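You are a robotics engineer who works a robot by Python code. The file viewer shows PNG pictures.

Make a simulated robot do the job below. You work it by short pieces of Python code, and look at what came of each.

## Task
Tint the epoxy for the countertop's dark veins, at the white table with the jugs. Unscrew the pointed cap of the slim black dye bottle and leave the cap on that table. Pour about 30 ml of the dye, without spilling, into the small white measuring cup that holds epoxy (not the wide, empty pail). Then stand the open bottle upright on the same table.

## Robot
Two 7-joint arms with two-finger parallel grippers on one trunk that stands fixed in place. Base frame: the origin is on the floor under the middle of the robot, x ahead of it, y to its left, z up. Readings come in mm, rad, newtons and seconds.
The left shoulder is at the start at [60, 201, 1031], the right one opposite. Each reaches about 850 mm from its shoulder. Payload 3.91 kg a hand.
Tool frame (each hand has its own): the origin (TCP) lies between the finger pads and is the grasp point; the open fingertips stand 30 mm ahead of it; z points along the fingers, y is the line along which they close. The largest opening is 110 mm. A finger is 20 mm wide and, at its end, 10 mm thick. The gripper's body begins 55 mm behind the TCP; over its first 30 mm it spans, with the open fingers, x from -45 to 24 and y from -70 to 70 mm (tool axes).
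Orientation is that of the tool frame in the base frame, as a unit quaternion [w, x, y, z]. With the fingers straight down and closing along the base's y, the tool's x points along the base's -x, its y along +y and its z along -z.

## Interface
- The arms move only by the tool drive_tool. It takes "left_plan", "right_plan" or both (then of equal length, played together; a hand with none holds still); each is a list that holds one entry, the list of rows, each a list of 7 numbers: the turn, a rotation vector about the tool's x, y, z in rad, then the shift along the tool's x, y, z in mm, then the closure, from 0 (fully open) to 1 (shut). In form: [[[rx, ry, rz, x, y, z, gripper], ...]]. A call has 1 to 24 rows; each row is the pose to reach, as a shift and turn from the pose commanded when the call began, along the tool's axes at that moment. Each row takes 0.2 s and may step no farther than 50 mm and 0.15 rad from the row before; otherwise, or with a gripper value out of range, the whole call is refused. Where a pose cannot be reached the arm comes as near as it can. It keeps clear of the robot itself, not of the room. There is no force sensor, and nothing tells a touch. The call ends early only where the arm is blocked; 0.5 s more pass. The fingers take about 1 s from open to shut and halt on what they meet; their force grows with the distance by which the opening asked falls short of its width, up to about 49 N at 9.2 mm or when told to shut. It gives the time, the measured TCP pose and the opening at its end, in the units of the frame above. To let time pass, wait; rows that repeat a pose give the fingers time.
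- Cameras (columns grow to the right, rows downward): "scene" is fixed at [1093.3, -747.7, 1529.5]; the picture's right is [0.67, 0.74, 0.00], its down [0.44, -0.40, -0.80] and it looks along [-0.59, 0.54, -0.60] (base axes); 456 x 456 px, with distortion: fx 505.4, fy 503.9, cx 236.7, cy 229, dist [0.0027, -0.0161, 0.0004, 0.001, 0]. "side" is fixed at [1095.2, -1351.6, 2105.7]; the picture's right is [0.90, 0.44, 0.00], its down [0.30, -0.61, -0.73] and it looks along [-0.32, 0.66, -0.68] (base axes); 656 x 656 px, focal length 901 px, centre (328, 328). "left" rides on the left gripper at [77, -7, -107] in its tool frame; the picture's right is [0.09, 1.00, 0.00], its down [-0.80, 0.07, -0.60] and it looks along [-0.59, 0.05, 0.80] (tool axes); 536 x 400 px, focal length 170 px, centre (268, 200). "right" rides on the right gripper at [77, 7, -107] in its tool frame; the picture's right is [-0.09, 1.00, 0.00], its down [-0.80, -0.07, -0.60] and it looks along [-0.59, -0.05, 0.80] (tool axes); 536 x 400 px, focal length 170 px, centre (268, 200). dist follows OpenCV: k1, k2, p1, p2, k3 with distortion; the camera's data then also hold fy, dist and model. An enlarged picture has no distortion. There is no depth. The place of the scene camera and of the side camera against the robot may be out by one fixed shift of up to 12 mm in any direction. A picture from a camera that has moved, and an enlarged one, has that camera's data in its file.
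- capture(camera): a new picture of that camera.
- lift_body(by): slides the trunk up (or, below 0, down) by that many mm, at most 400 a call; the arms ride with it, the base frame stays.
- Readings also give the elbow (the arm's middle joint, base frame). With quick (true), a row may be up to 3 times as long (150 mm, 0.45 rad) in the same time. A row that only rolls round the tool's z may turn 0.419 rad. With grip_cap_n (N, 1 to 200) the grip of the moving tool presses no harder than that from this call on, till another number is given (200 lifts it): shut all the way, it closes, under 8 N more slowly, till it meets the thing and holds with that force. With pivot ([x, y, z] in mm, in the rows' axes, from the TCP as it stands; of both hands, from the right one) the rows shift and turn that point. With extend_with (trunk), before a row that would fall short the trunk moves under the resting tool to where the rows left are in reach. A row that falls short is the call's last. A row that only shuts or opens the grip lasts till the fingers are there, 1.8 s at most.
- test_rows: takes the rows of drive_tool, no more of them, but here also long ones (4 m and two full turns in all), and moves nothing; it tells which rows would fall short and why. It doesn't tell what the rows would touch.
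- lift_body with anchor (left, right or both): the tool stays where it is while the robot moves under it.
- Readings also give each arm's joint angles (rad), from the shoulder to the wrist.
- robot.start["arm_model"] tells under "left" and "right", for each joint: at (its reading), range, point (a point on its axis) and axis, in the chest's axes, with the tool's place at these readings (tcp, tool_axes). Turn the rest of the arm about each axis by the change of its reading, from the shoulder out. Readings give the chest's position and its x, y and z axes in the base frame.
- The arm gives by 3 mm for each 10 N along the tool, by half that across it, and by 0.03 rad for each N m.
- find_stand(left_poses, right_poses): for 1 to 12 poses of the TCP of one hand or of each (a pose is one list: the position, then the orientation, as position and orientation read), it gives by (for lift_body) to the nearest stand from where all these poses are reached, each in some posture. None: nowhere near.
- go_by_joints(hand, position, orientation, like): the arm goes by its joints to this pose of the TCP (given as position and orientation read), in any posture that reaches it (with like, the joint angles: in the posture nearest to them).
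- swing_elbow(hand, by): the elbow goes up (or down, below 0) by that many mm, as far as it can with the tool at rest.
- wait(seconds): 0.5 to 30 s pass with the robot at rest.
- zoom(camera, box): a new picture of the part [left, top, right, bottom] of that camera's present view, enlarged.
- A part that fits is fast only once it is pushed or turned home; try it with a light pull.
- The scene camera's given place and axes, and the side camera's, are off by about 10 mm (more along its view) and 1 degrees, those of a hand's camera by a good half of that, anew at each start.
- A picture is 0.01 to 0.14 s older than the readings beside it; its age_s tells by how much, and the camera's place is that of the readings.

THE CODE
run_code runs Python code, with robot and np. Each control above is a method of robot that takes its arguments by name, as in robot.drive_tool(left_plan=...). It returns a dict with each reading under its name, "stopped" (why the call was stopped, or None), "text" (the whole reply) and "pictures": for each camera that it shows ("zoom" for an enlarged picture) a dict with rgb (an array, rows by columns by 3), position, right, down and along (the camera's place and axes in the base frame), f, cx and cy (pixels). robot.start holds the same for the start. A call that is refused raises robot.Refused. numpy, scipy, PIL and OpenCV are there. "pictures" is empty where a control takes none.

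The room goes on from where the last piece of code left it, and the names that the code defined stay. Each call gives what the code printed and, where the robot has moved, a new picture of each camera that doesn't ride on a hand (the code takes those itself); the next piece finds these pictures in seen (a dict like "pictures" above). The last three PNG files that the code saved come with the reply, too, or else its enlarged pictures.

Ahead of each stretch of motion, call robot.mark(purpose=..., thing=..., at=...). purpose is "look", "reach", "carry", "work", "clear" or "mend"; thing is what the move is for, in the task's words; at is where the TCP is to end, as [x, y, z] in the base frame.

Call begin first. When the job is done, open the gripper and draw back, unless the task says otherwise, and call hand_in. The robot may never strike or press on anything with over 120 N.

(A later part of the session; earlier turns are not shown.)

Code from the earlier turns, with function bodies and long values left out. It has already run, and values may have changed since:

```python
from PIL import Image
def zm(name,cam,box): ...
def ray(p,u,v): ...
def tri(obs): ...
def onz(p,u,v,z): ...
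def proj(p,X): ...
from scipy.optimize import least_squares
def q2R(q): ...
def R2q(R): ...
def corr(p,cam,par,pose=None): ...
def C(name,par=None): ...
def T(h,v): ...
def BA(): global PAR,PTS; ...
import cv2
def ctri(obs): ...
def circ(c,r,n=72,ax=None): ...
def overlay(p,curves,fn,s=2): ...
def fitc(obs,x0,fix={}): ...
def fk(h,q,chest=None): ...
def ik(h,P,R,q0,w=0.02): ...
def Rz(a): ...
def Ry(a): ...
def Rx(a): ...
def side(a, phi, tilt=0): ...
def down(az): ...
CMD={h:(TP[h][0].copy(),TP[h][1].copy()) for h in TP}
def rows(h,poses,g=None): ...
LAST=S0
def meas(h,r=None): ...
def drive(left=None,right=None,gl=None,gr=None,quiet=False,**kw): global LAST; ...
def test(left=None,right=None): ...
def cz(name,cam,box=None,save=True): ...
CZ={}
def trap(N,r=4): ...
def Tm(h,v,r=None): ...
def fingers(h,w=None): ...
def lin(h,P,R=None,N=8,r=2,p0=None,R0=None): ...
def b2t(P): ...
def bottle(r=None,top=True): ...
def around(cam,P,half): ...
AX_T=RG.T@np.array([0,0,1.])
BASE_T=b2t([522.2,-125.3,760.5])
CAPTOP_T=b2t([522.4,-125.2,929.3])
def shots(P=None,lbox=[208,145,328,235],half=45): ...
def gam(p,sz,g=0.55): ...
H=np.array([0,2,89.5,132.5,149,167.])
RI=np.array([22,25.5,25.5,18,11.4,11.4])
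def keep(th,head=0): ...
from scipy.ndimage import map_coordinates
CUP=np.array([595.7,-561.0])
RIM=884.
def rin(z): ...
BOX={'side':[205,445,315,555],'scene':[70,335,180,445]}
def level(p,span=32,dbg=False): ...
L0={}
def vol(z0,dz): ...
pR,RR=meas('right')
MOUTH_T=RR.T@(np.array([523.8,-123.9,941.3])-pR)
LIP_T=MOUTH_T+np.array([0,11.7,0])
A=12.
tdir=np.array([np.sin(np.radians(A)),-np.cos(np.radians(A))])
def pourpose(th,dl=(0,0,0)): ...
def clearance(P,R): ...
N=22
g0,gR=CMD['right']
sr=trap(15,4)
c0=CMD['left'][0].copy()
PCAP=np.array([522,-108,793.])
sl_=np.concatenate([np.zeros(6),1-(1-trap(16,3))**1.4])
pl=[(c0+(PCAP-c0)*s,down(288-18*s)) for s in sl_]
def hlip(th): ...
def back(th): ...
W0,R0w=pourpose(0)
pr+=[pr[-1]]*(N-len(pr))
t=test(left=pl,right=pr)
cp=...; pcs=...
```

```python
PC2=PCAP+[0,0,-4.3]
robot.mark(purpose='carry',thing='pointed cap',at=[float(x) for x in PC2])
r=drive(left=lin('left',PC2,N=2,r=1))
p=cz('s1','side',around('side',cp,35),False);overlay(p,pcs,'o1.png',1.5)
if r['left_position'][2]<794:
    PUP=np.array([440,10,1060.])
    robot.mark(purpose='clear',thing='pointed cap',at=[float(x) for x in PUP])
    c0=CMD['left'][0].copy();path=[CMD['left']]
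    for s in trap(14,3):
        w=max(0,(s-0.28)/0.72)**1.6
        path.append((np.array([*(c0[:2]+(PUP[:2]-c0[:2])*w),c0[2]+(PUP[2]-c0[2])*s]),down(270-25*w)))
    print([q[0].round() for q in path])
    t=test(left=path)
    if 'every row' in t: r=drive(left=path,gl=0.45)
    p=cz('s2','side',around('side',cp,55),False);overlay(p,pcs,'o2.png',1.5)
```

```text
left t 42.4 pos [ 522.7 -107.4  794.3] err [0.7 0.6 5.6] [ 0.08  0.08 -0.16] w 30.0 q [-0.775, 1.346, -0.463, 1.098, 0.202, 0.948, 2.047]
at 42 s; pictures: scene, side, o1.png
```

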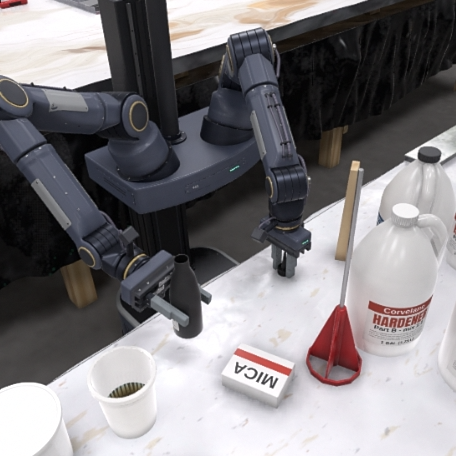

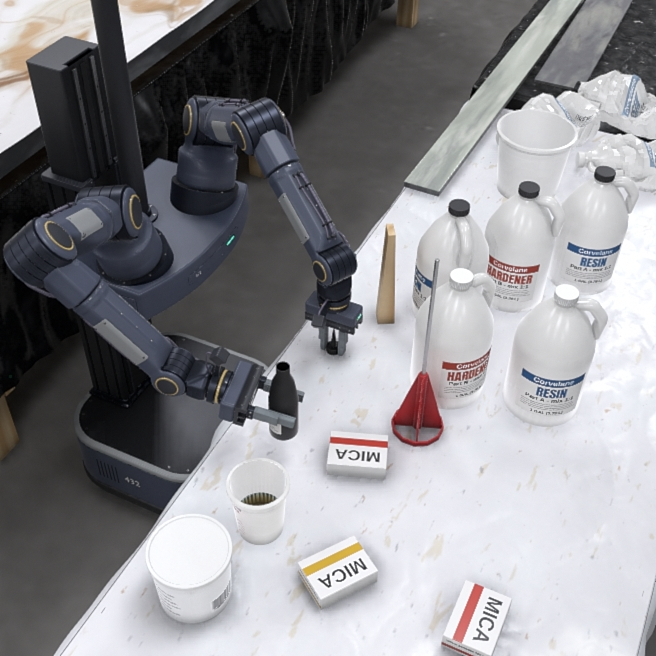

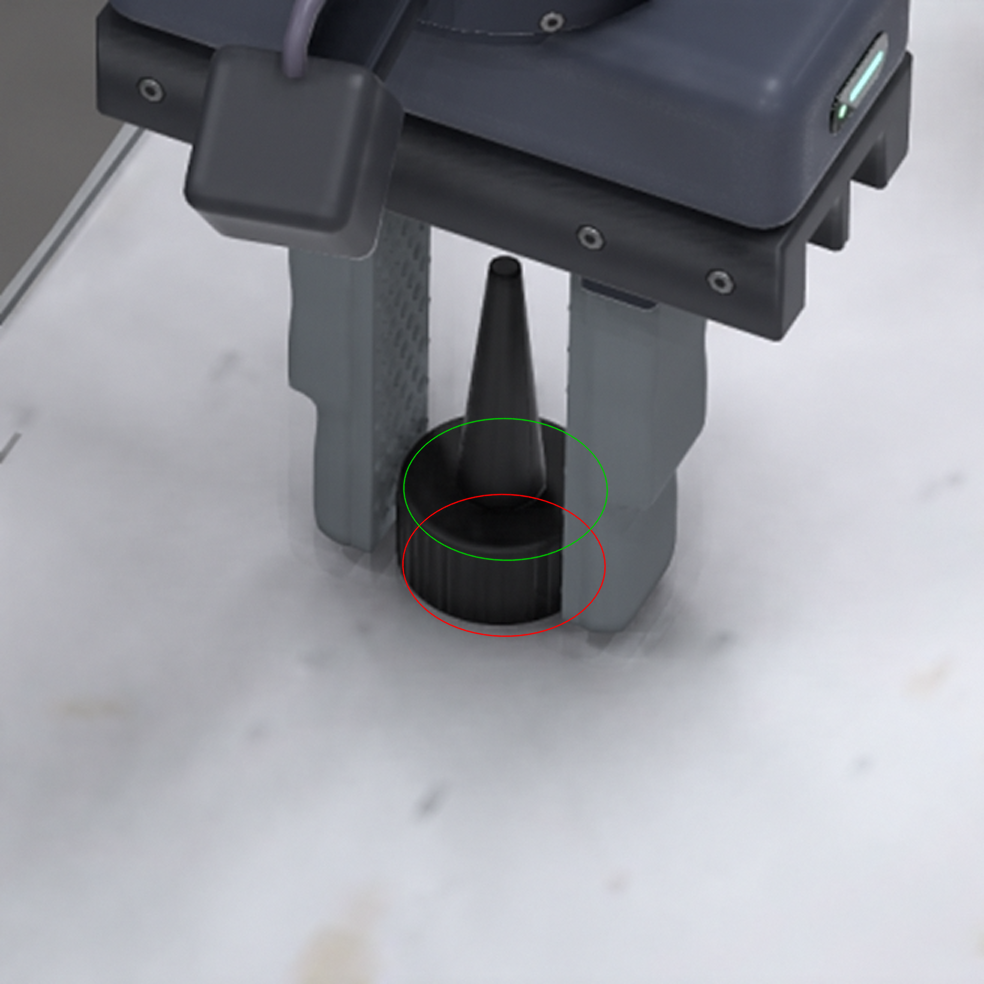

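```python
PUP=np.array([440,10,1060.])
robot.mark(purpose='clear',thing='pointed cap',at=[float(x) for x in PUP])
c0=CMD['left'][0].copy();path=[CMD['left']]
for s in trap(14,3):
    w=max(0,(s-0.3)/0.7)**1.6
    path.append((np.array([*(c0[:2]+(PUP[:2]-c0[:2])*w),c0[2]+(PUP[2]-c0[2])*s]),down(270-25*w)))
print([q[0].round() for q in path])
t=test(left=path)
if 'every row' in t: r=drive(left=path,gl=[0.45]*6+[0.0]*9)
p=cz('s2','side',around('side',cp,55),False);overlay(p,pcs,'o2.png',1.5)
print(r['right_width'],r['right_position'])
p=cz('s3','side',around('side',W0+[0,0,15],60),False);overlay(p,bottle(top=False)+[circ(Tm('right',MOUTH_T),12.2)],'o3.png',1.5)
```

```text
[array([ 522., -108.,  789.]), array([ 522., -108.,  794.]), array([ 522., -108.,  808.]), array([ 522., -108.,  829.]), array([ 522., -108.,  853.]), array([ 522., -107.,  877.]), array([ 518., -102.,  901.]), array([511., -92., 924.]), array([502., -80., 948.]), array([492., -64., 972.]), array([480., -47., 996.]), array([ 466.,  -28., 1020.]), array([ 453.,   -8., 1041.]), array([ 444.,    5., 1054.]), array([ 440.,   10., 1060.])]
every row is in reach
left t 46.5 pos [ 440.    11.7 1060.9] err [0.  1.7 0.9] [-0.1  -0.06 -0.07] w 109.9 q [-0.932, 0.585, -0.503, 1.471, -0.04, 1.307, 1.625]
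52.8 [563.8, -407.1, 905.7]
at 47 s; pictures: scene, side, o2.png, o3.png
```

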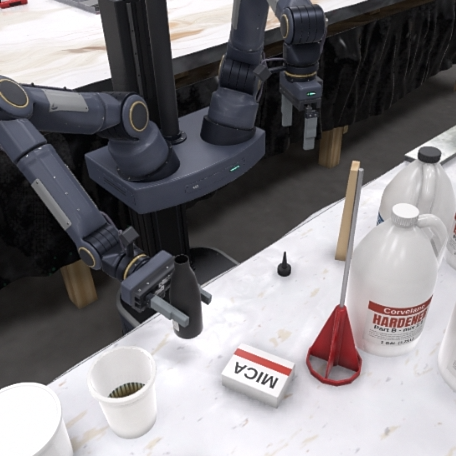

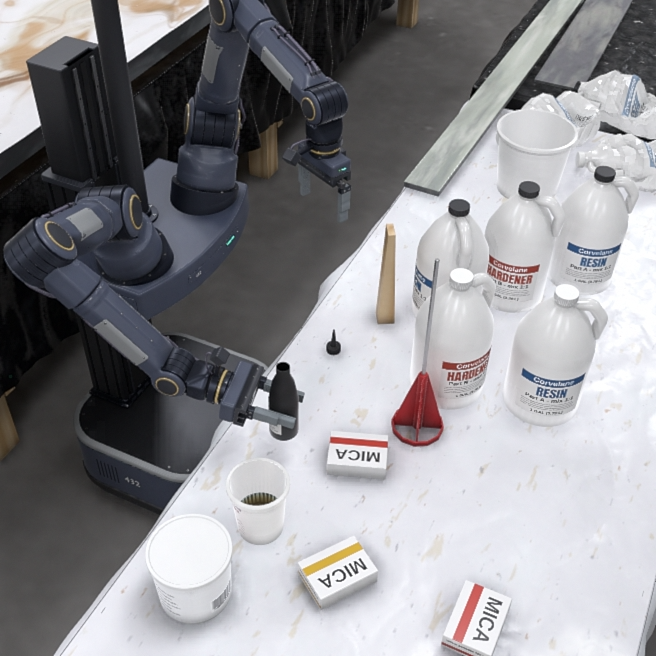

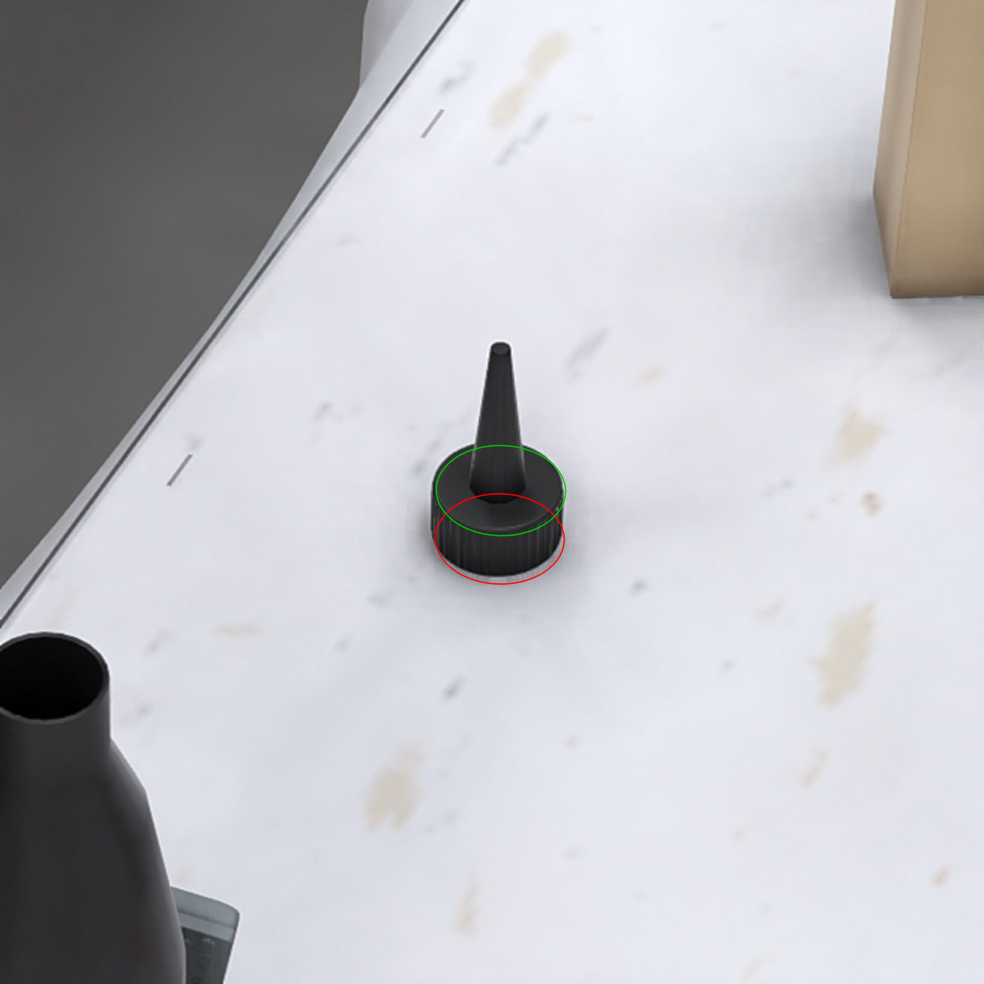

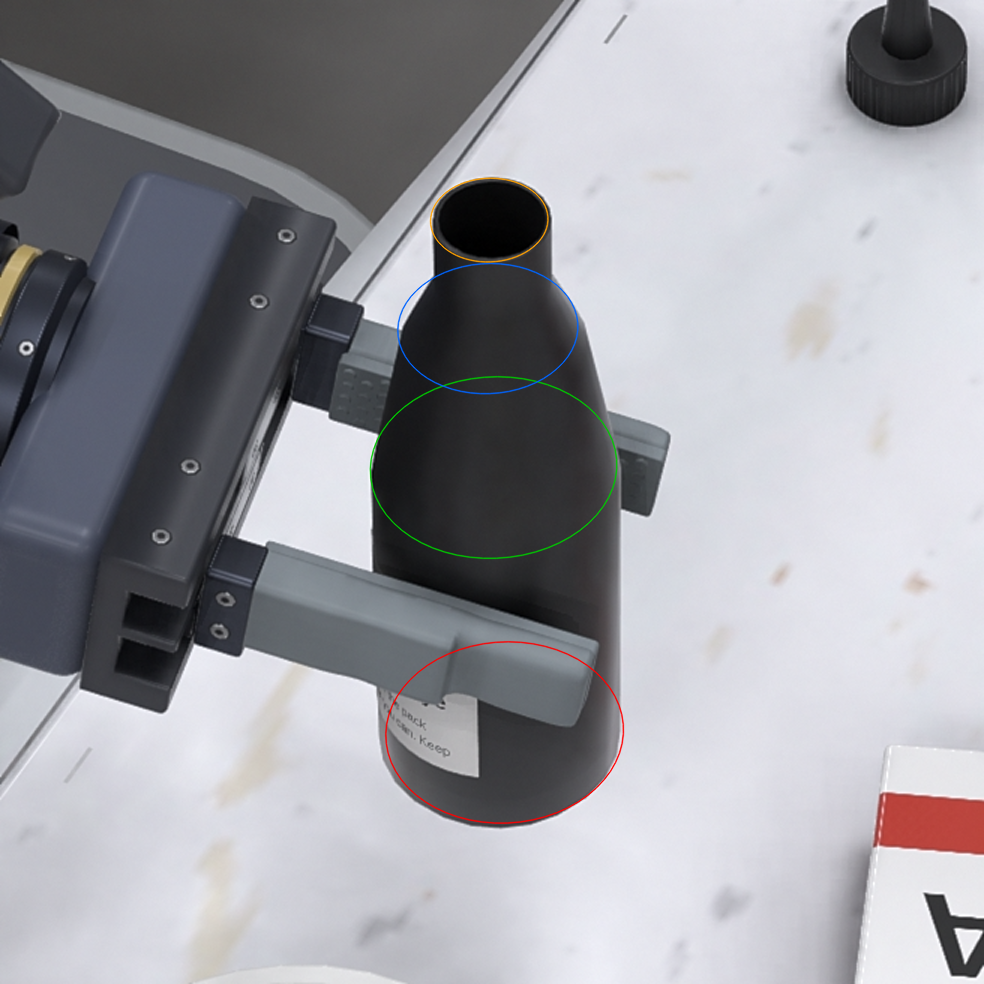

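```python
TH=0.
def tilt(th,N,r=2,**kw):
    global TH
    ths=TH+(th-TH)*(trap(N,r) if N>1 else np.array([1.]))
    rr=drive(right=[pourpose(x) for x in ths],**kw);TH=th;return rr
def truetilt():
    return float(np.degrees(np.arccos((meas('right')[1]@AX_T)[2])))
robot.mark(purpose='work',thing='dye into the small white measuring cup',at=[float(x) for x in pourpose(82)[0]])
r=tilt(64,16,4)
def gauge(cam):
    p=cz('c_'+cam,cam,BOX[cam],False);l=level(p);dz=np.nanmedian(l-L0[cam]);return round(float(vol(801,dz)),1),int((~np.isnan(l)).sum())
print(truetilt(),Tm('right',LIP_T),gauge('side'),gauge('scene'))
lip=Tm('right',LIP_T)
drop=np.array([lip,[lip[0],lip[1],801]])
cc=[circ([*CUP,RIM],47.5),drop]
p=cz('s1','side',[195,405,335,545],False);overlay(p,cc+bottle(top=False),'o1.png',1.5)
p=cz('s2','scene',[60,275,230,445],False);overlay(p,cc+bottle(top=False),'o2.png')
p=cz('r2','right',None,False);overlay(p,cc,'o3.png')
```

```text
right t 50.1 pos [ 573.4 -453.6  904.1] err [0.6 0.7 1.2] [-0.12 -0.39  0.29] w 52.8 q [1.183, 0.913, 0.567, 1.525, 1.435, 0.822, 1.571]
63.90361775488086 [ 593.55548213 -545.96148388  937.34618681] (0.0, 65) (0.0, 65)
at 50 s; pictures: scene, side, o1.png, o2.png, o3.png
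```

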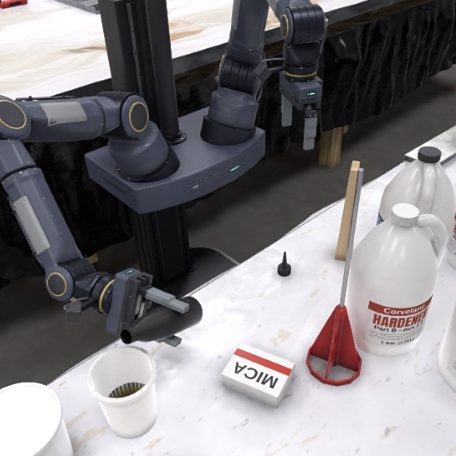

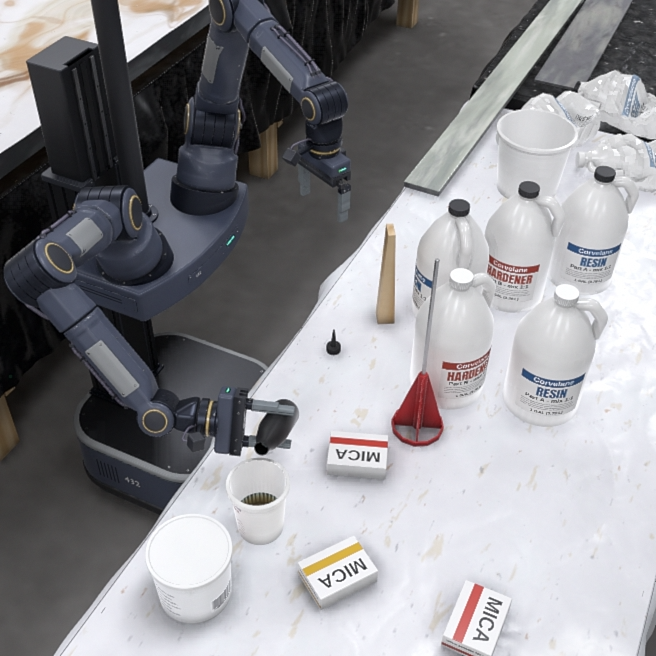

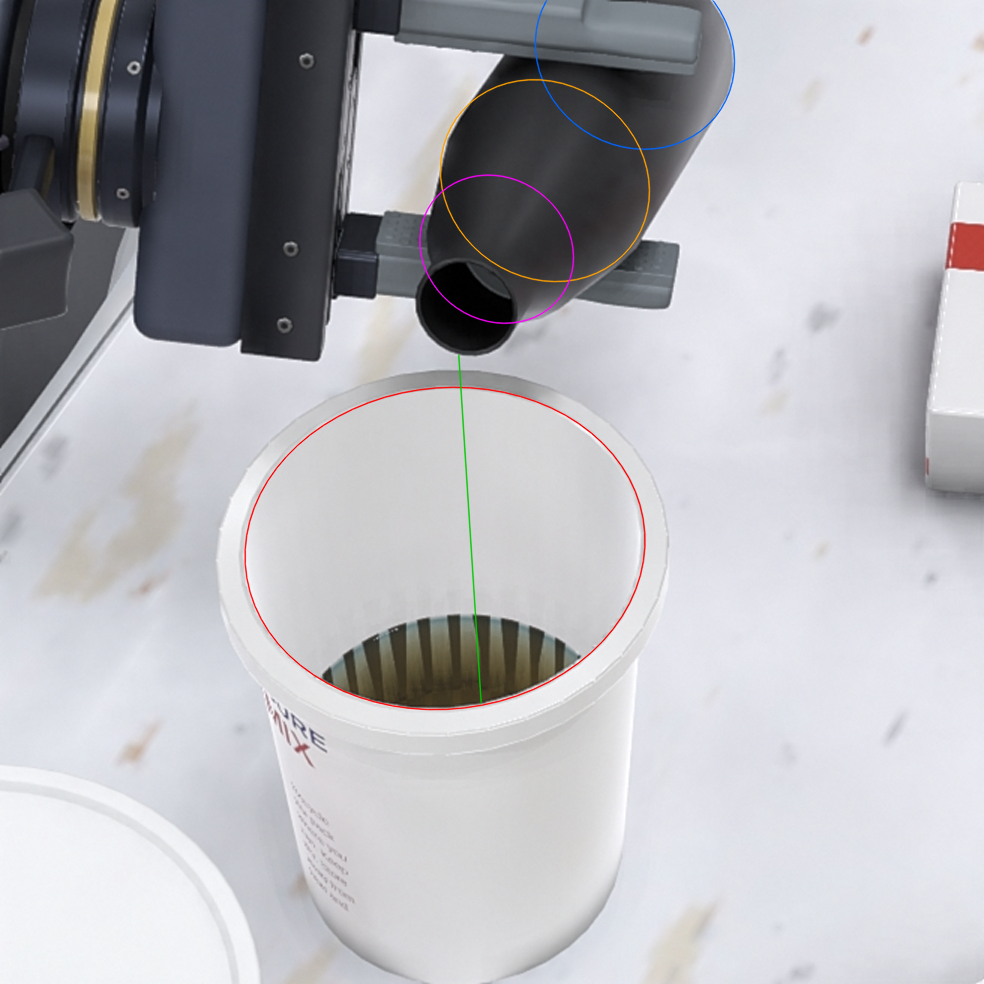

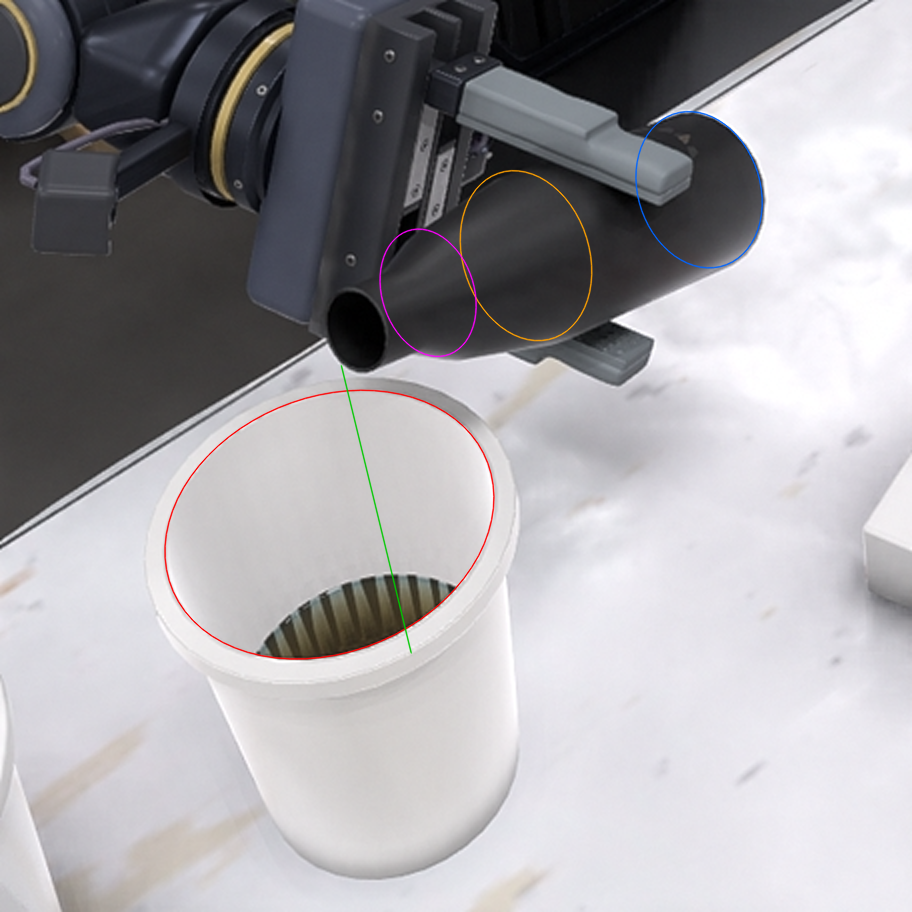

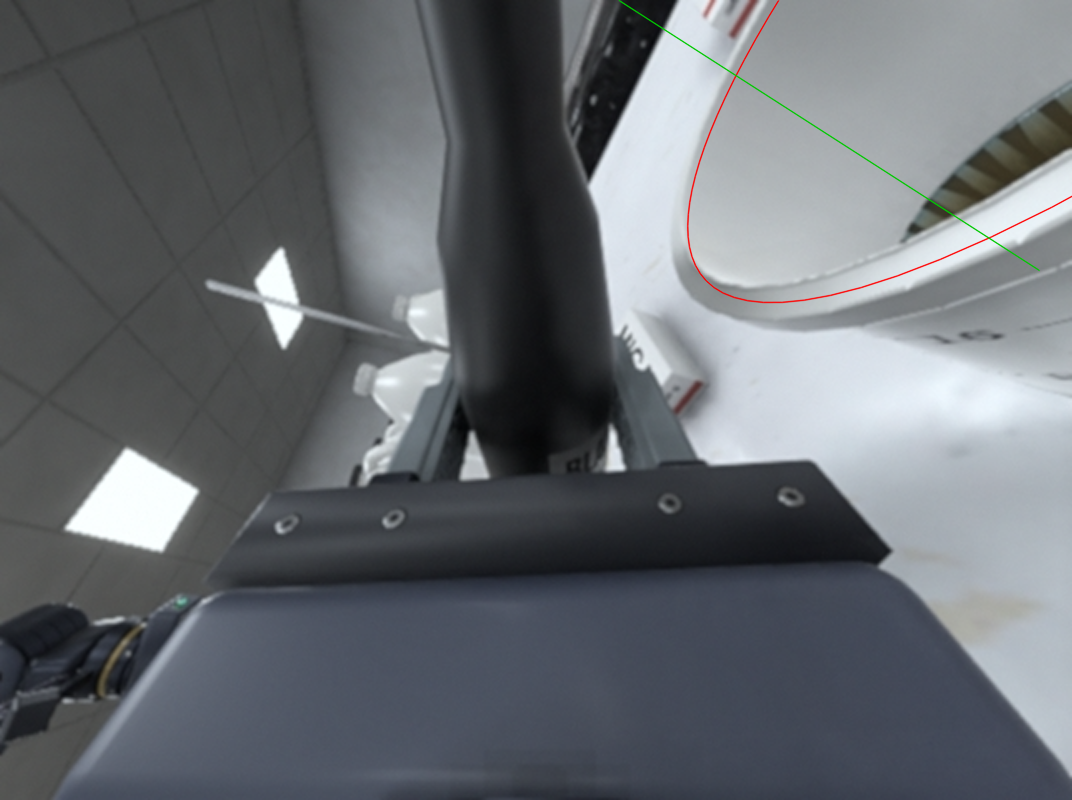

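```python
def look(fn='o1.png'):
    m=Tm('right',MOUTH_T)
    a=cz('m1','side',around('side',m,14),False);b=cz('m2','scene',around('scene',m,18),False)
    im=Image.new('RGB',(1312,1312));im.paste(gam(a,(656,656)),(0,0));im.paste(gam(b,(656,656)),(656,0))
    g=(gauge('side'),gauge('scene'))
    im.paste(Image.fromarray(CZ['c_side']['rgb']),(0,656));im.paste(Image.fromarray(CZ['c_scene']['rgb']).resize((656,656)),(656,656));im.save(fn);print('tilt',round(truetilt(),2),g)
look('o0.png')
r=tilt(74,6,2)
look()
```

```text
tilt 63.9 ((0.0, 65), (0.0, 65))
right t 51.5 pos [ 571.8 -452.2  905.5] err [-0.6  0.3  1.8] [-0.25 -0.15  0.2 ] w 52.8 q [1.182, 0.92, 0.562, 1.52, 1.435, 0.852, 1.737]
tilt 73.83 ((0.0, 65), (0.0, 65))
at 52 s; pictures: scene, side, o0.png, o1.png
```

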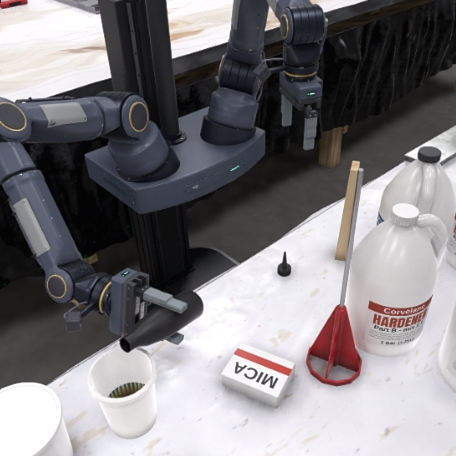

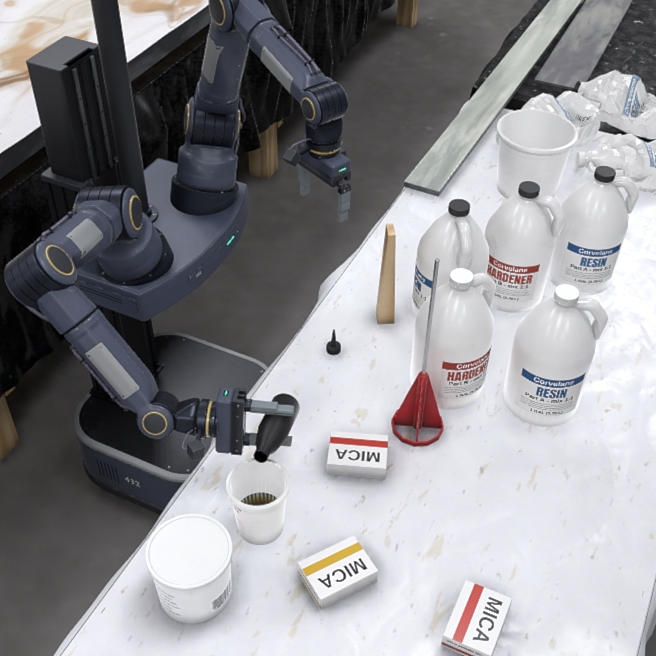

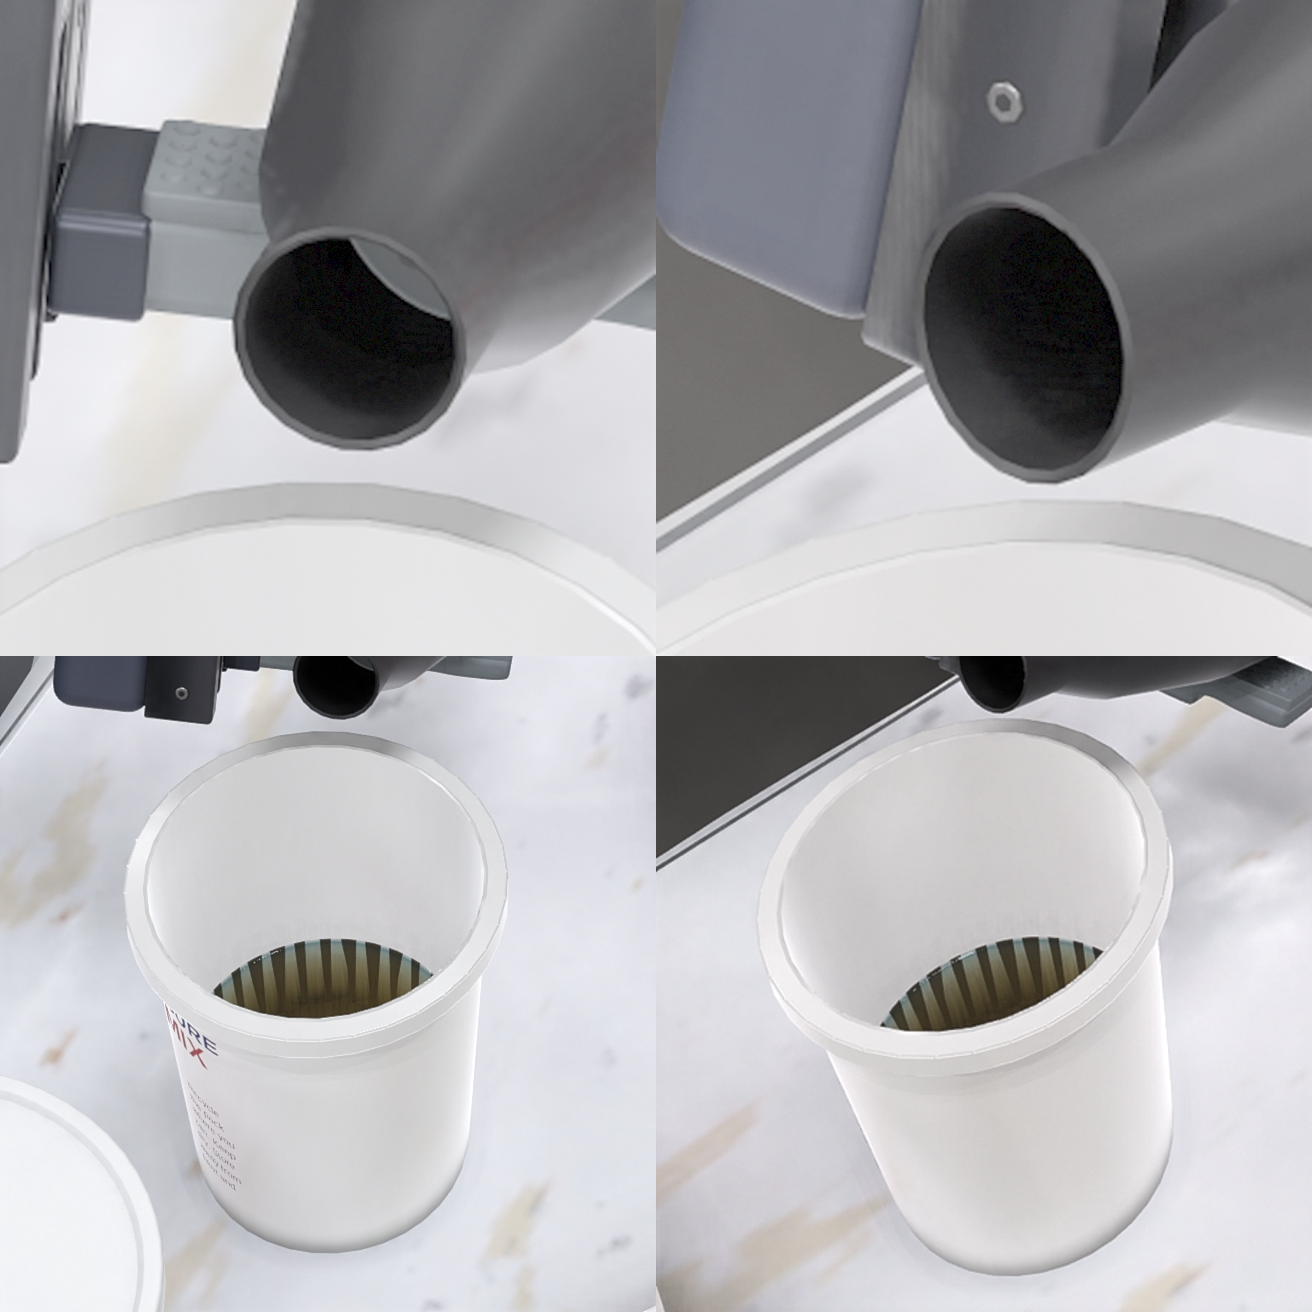

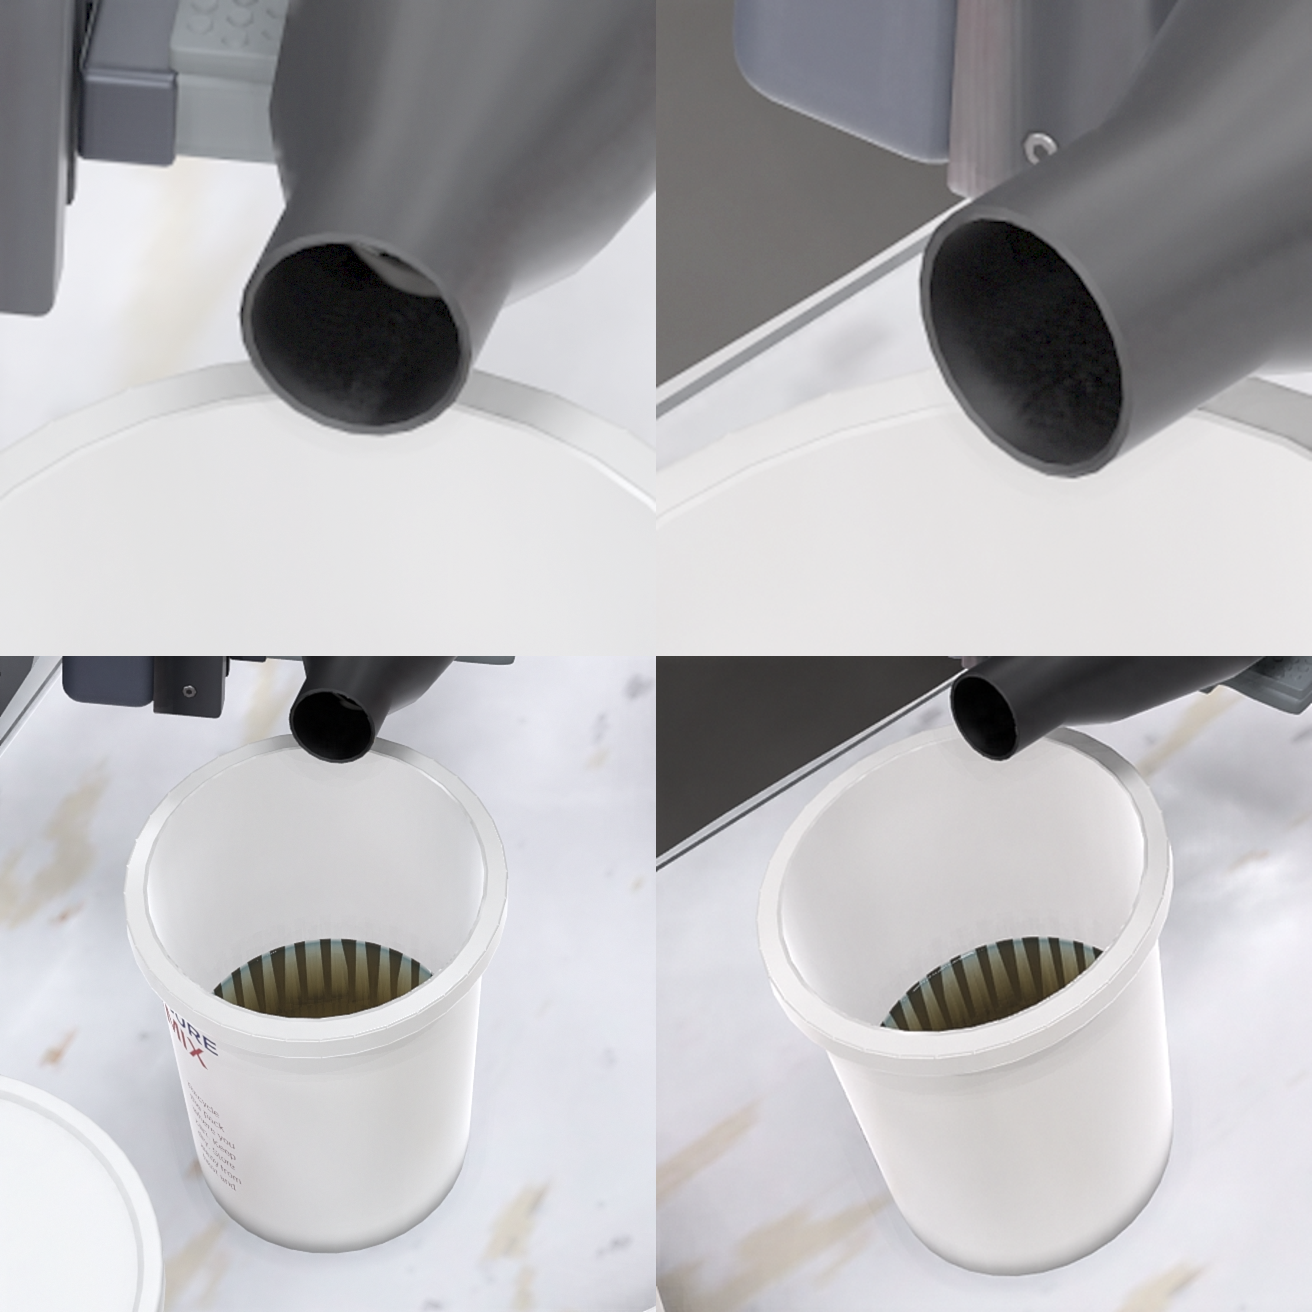

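```python
r=tilt(79,4,2)
look()
```

```text
right t 53.3 pos [ 572.4 -450.9  909.1] err [0.2 0.7 1.4] [-0.24 -0.07  0.13] w 52.8 q [1.183, 0.918, 0.565, 1.525, 1.443, 0.866, 1.817]
tilt 78.86 ((0.0, 65), (0.0, 65))
at 54 s; pictures: scene, side, o1.png
```

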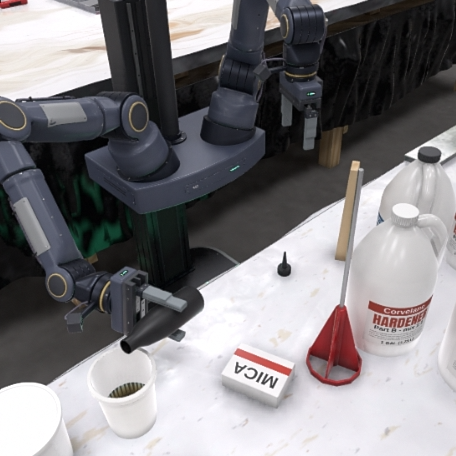

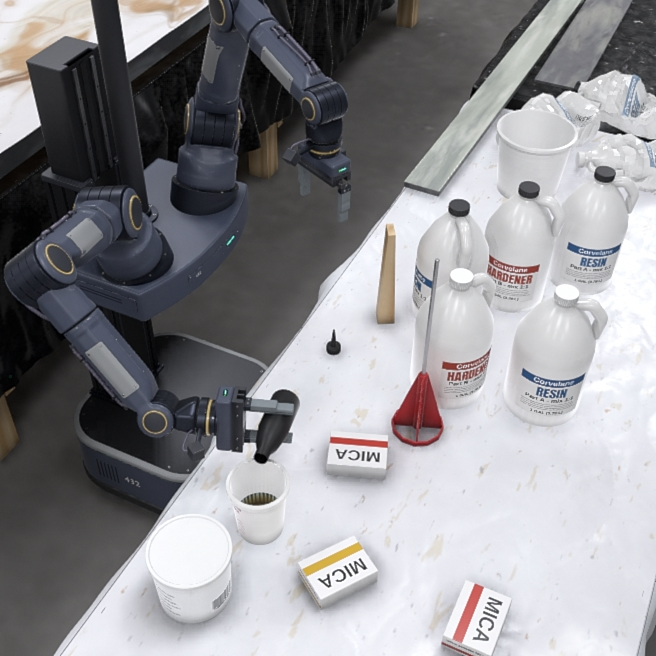

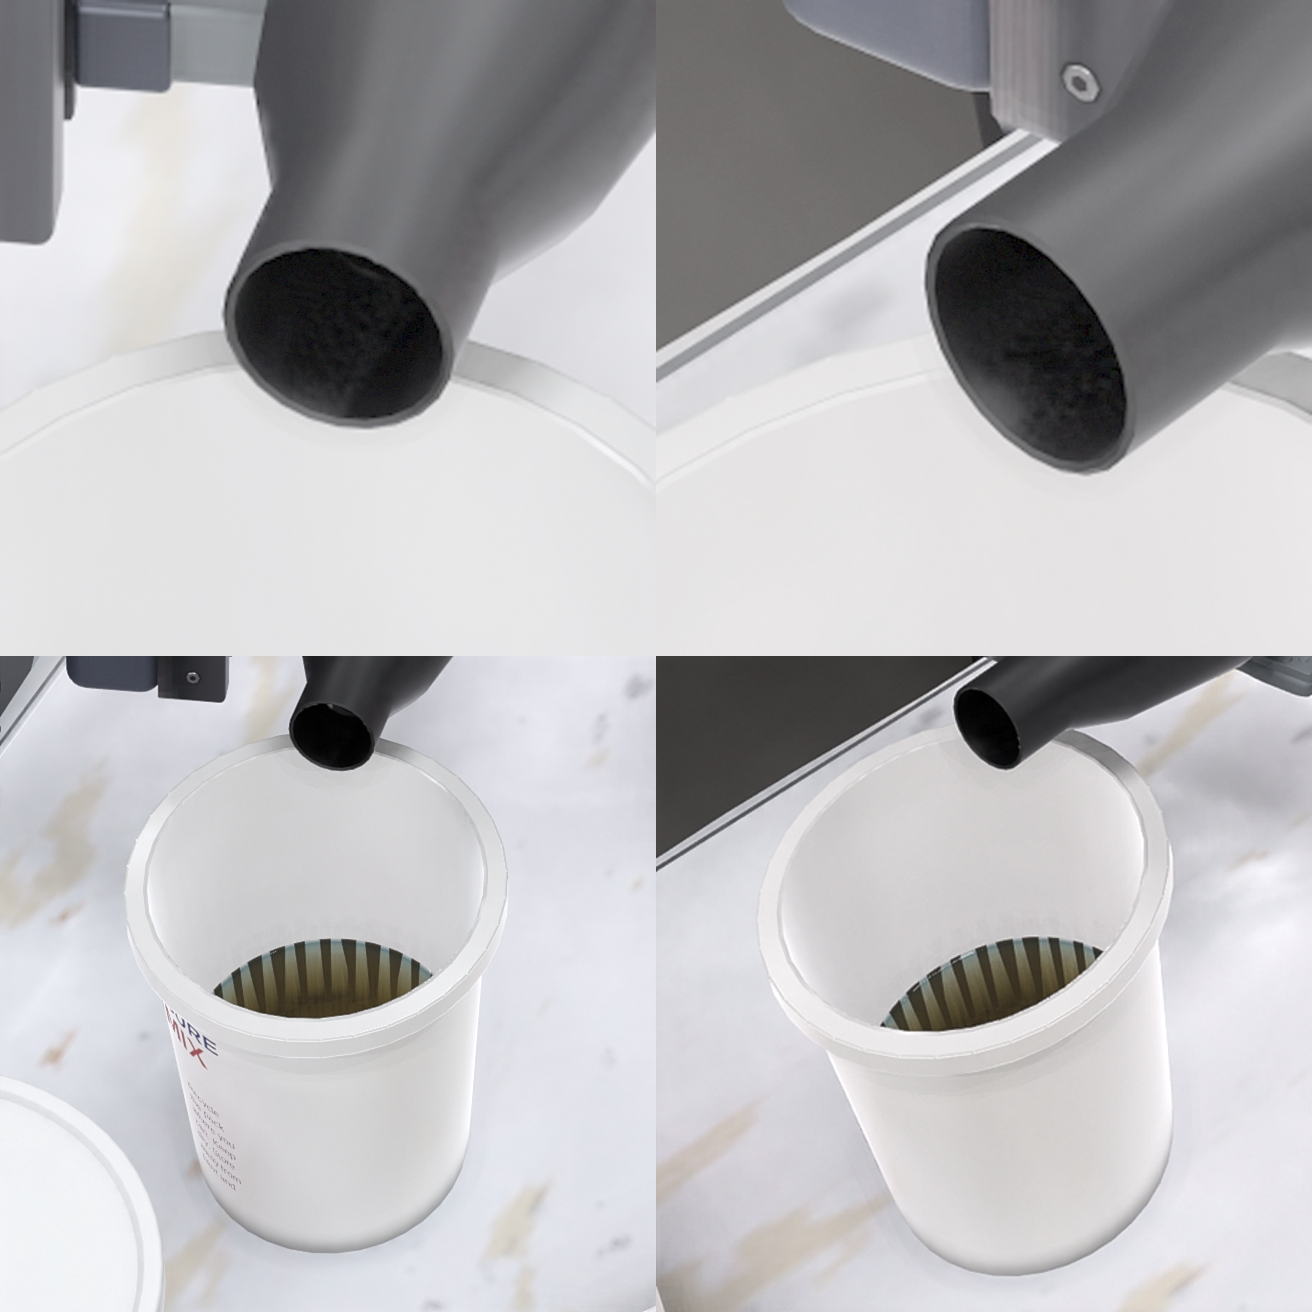

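```python
r=tilt(82,4,2)
look()
```

```text
right t 55.1 pos [ 572.1 -449.8  915.2] err [-0.   1.5  2.3] [ 0.03 -0.31  0.1 ] w 52.8 q [1.183, 0.909, 0.569, 1.532, 1.45, 0.871, 1.869]
tilt 82.07 ((-19.9, 65), (-12.4, 65))
at 56 s; pictures: scene, side, o1.png
```

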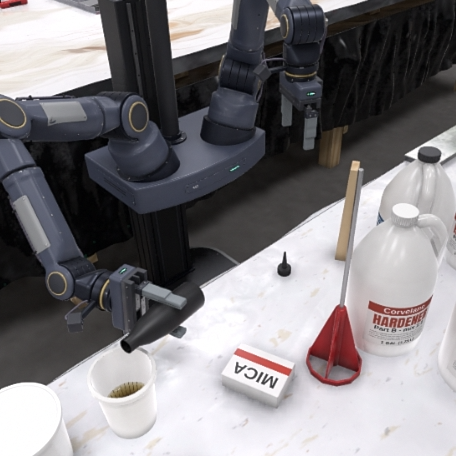

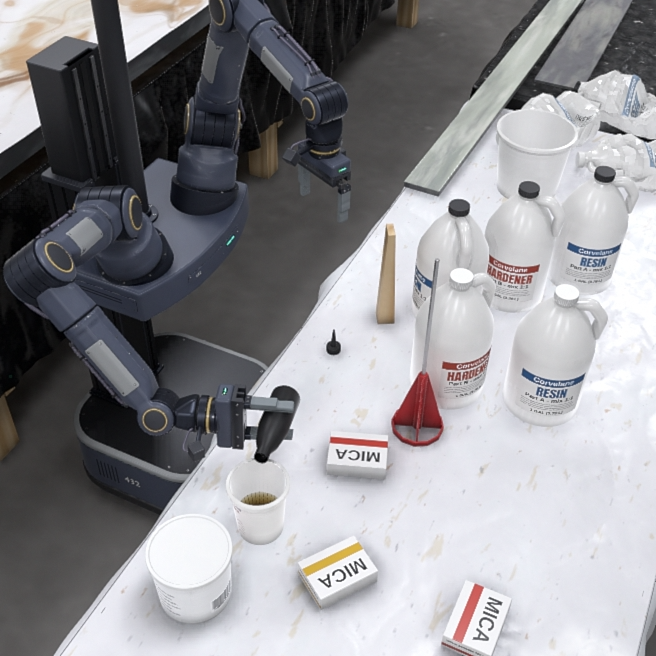

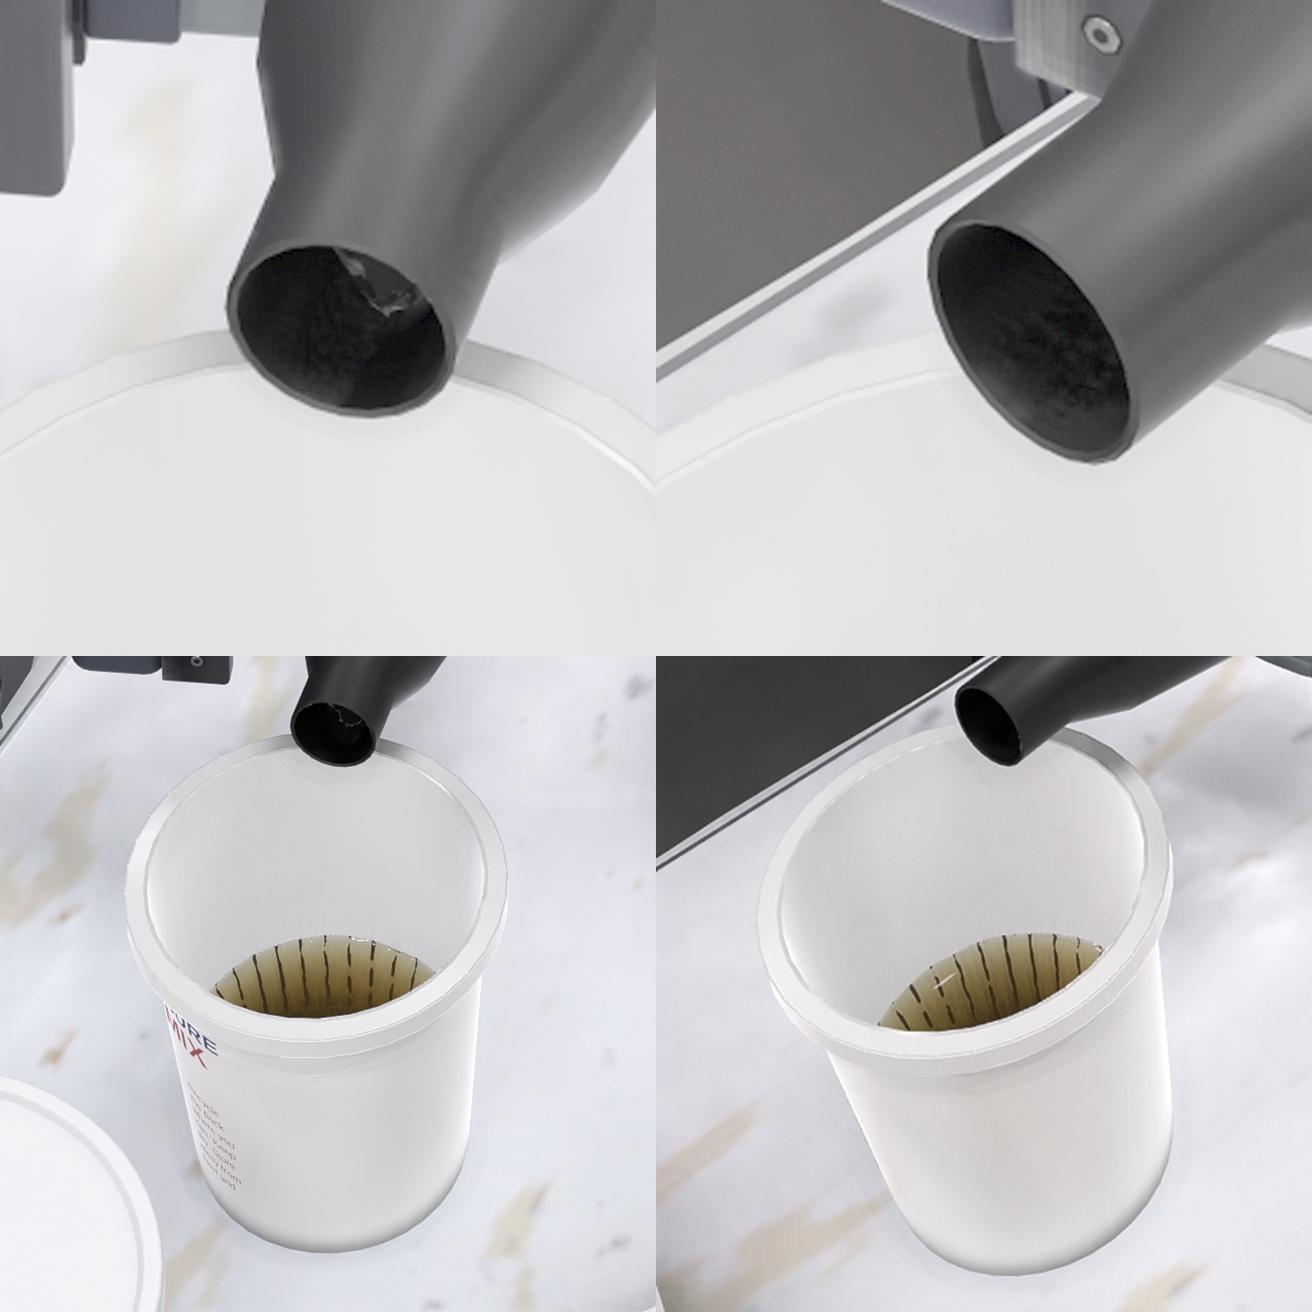

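```python
def unwrap(p,span=40,z1=815,z0=790):
    az0=np.arctan2(*(CUP-p['position'][:2])[::-1]);zs=np.arange(z1,z0,-0.05);As=az0+np.radians(np.arange(span,-span-.01,-0.125))
    ZZ,AA=np.meshgrid(zs,As,indexing='ij')
    X=np.stack([CUP[0]+rin(ZZ)*np.cos(AA),CUP[1]+rin(ZZ)*np.sin(AA),ZZ],-1);uv=proj(p,X)
    return np.stack([map_coordinates(p['rgb'][...,c].astype(float),[uv[...,1]-.5,uv[...,0]-.5],order=1) for c in range(3)],-1),zs
def sheet(ps,fn):
    ims=[]
    for p in ps:
        u,zs=unwrap(p);u=u.astype(np.uint8).copy()
        for z in range(792,815,2):
            k=int((815-z)/0.05);cv2.line(u,(0,k),(25,k),(255,0,0),1);cv2.putText(u,str(z),(28,k+4),0,0.4,(255,0,0))
        ims.append(u)
    rows_=[np.hstack(ims[i:i+2]) for i in range(0,len(ims),2)]
    Image.fromarray(np.vstack(rows_)).save(fn)
gauge('side');gauge('scene')
CZ['b2_side']=CZ['c_side'];CZ['b2_scene']=CZ['c_scene']
sheet([CZ['base_side'],CZ['base_scene'],CZ['c_side'],CZ['c_scene']],'o1.png')
for k in('base_side','c_side','base_scene','c_scene'):
    u,zs=unwrap(CZ[k],30);print(k,[(round(zs[i],1),int(np.median(u[i,:,2]))) for i in range(220,340,8)])
```

```text
base_side [(np.float64(804.0), 209), (np.float64(803.6), 208), (np.float64(803.2), 209), (np.float64(802.8), 209), (np.float64(802.4), 209), (np.float64(802.0), 210), (np.float64(801.6), 210), (np.float64(801.2), 206), (np.float64(800.8), 178), (np.float64(800.4), 115), (np.float64(800.0), 100), (np.float64(799.6), 137), (np.float64(799.2), 133), (np.float64(798.8), 119), (np.float64(798.4), 75)]
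c_side [(np.float64(804.0), 206), (np.float64(803.6), 205), (np.float64(803.2), 202), (np.float64(802.8), 187), (np.float64(802.4), 175), (np.float64(802.0), 168), (np.float64(801.6), 162), (np.float64(801.2), 157), (np.float64(800.8), 154), (np.float64(800.4), 151), (np.float64(800.0), 148), (np.float64(799.6), 144), (np.float64(799.2), 141), (np.float64(798.8), 138), (np.float64(798.4), 135)]
base_scene [(np.float64(804.0), 209), (np.float64(803.6), 209), (np.float64(803.2), 209), (np.float64(802.8), 208), (np.float64(802.4), 208), (np.float64(802.0), 208), (np.float64(801.6), 211), (np.float64(801.2), 212), (np.float64(800.8), 188), (np.float64(800.4), 123), (np.float64(800.0), 99), (np.float64(799.6), 135), (np.float64(799.2), 136), (np.float64(798.8), 123), (np.float64(798.4), 80)]
c_scene [(np.float64(804.0), 198), (np.float64(803.6), 198), (np.float64(803.2), 198), (np.float64(802.8), 197), (np.float64(802.4), 188), (np.float64(802.0), 173), (np.float64(801.6), 163), (np.float64(801.2), 158), (np.float64(800.8), 152), (np.float64(800.4), 145), (np.float64(800.0), 141), (np.float64(799.6), 138), (np.float64(799.2), 135), (np.float64(798.8), 132), (np.float64(798.4), 130)]
at 60 s; pictures: o1.png
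```

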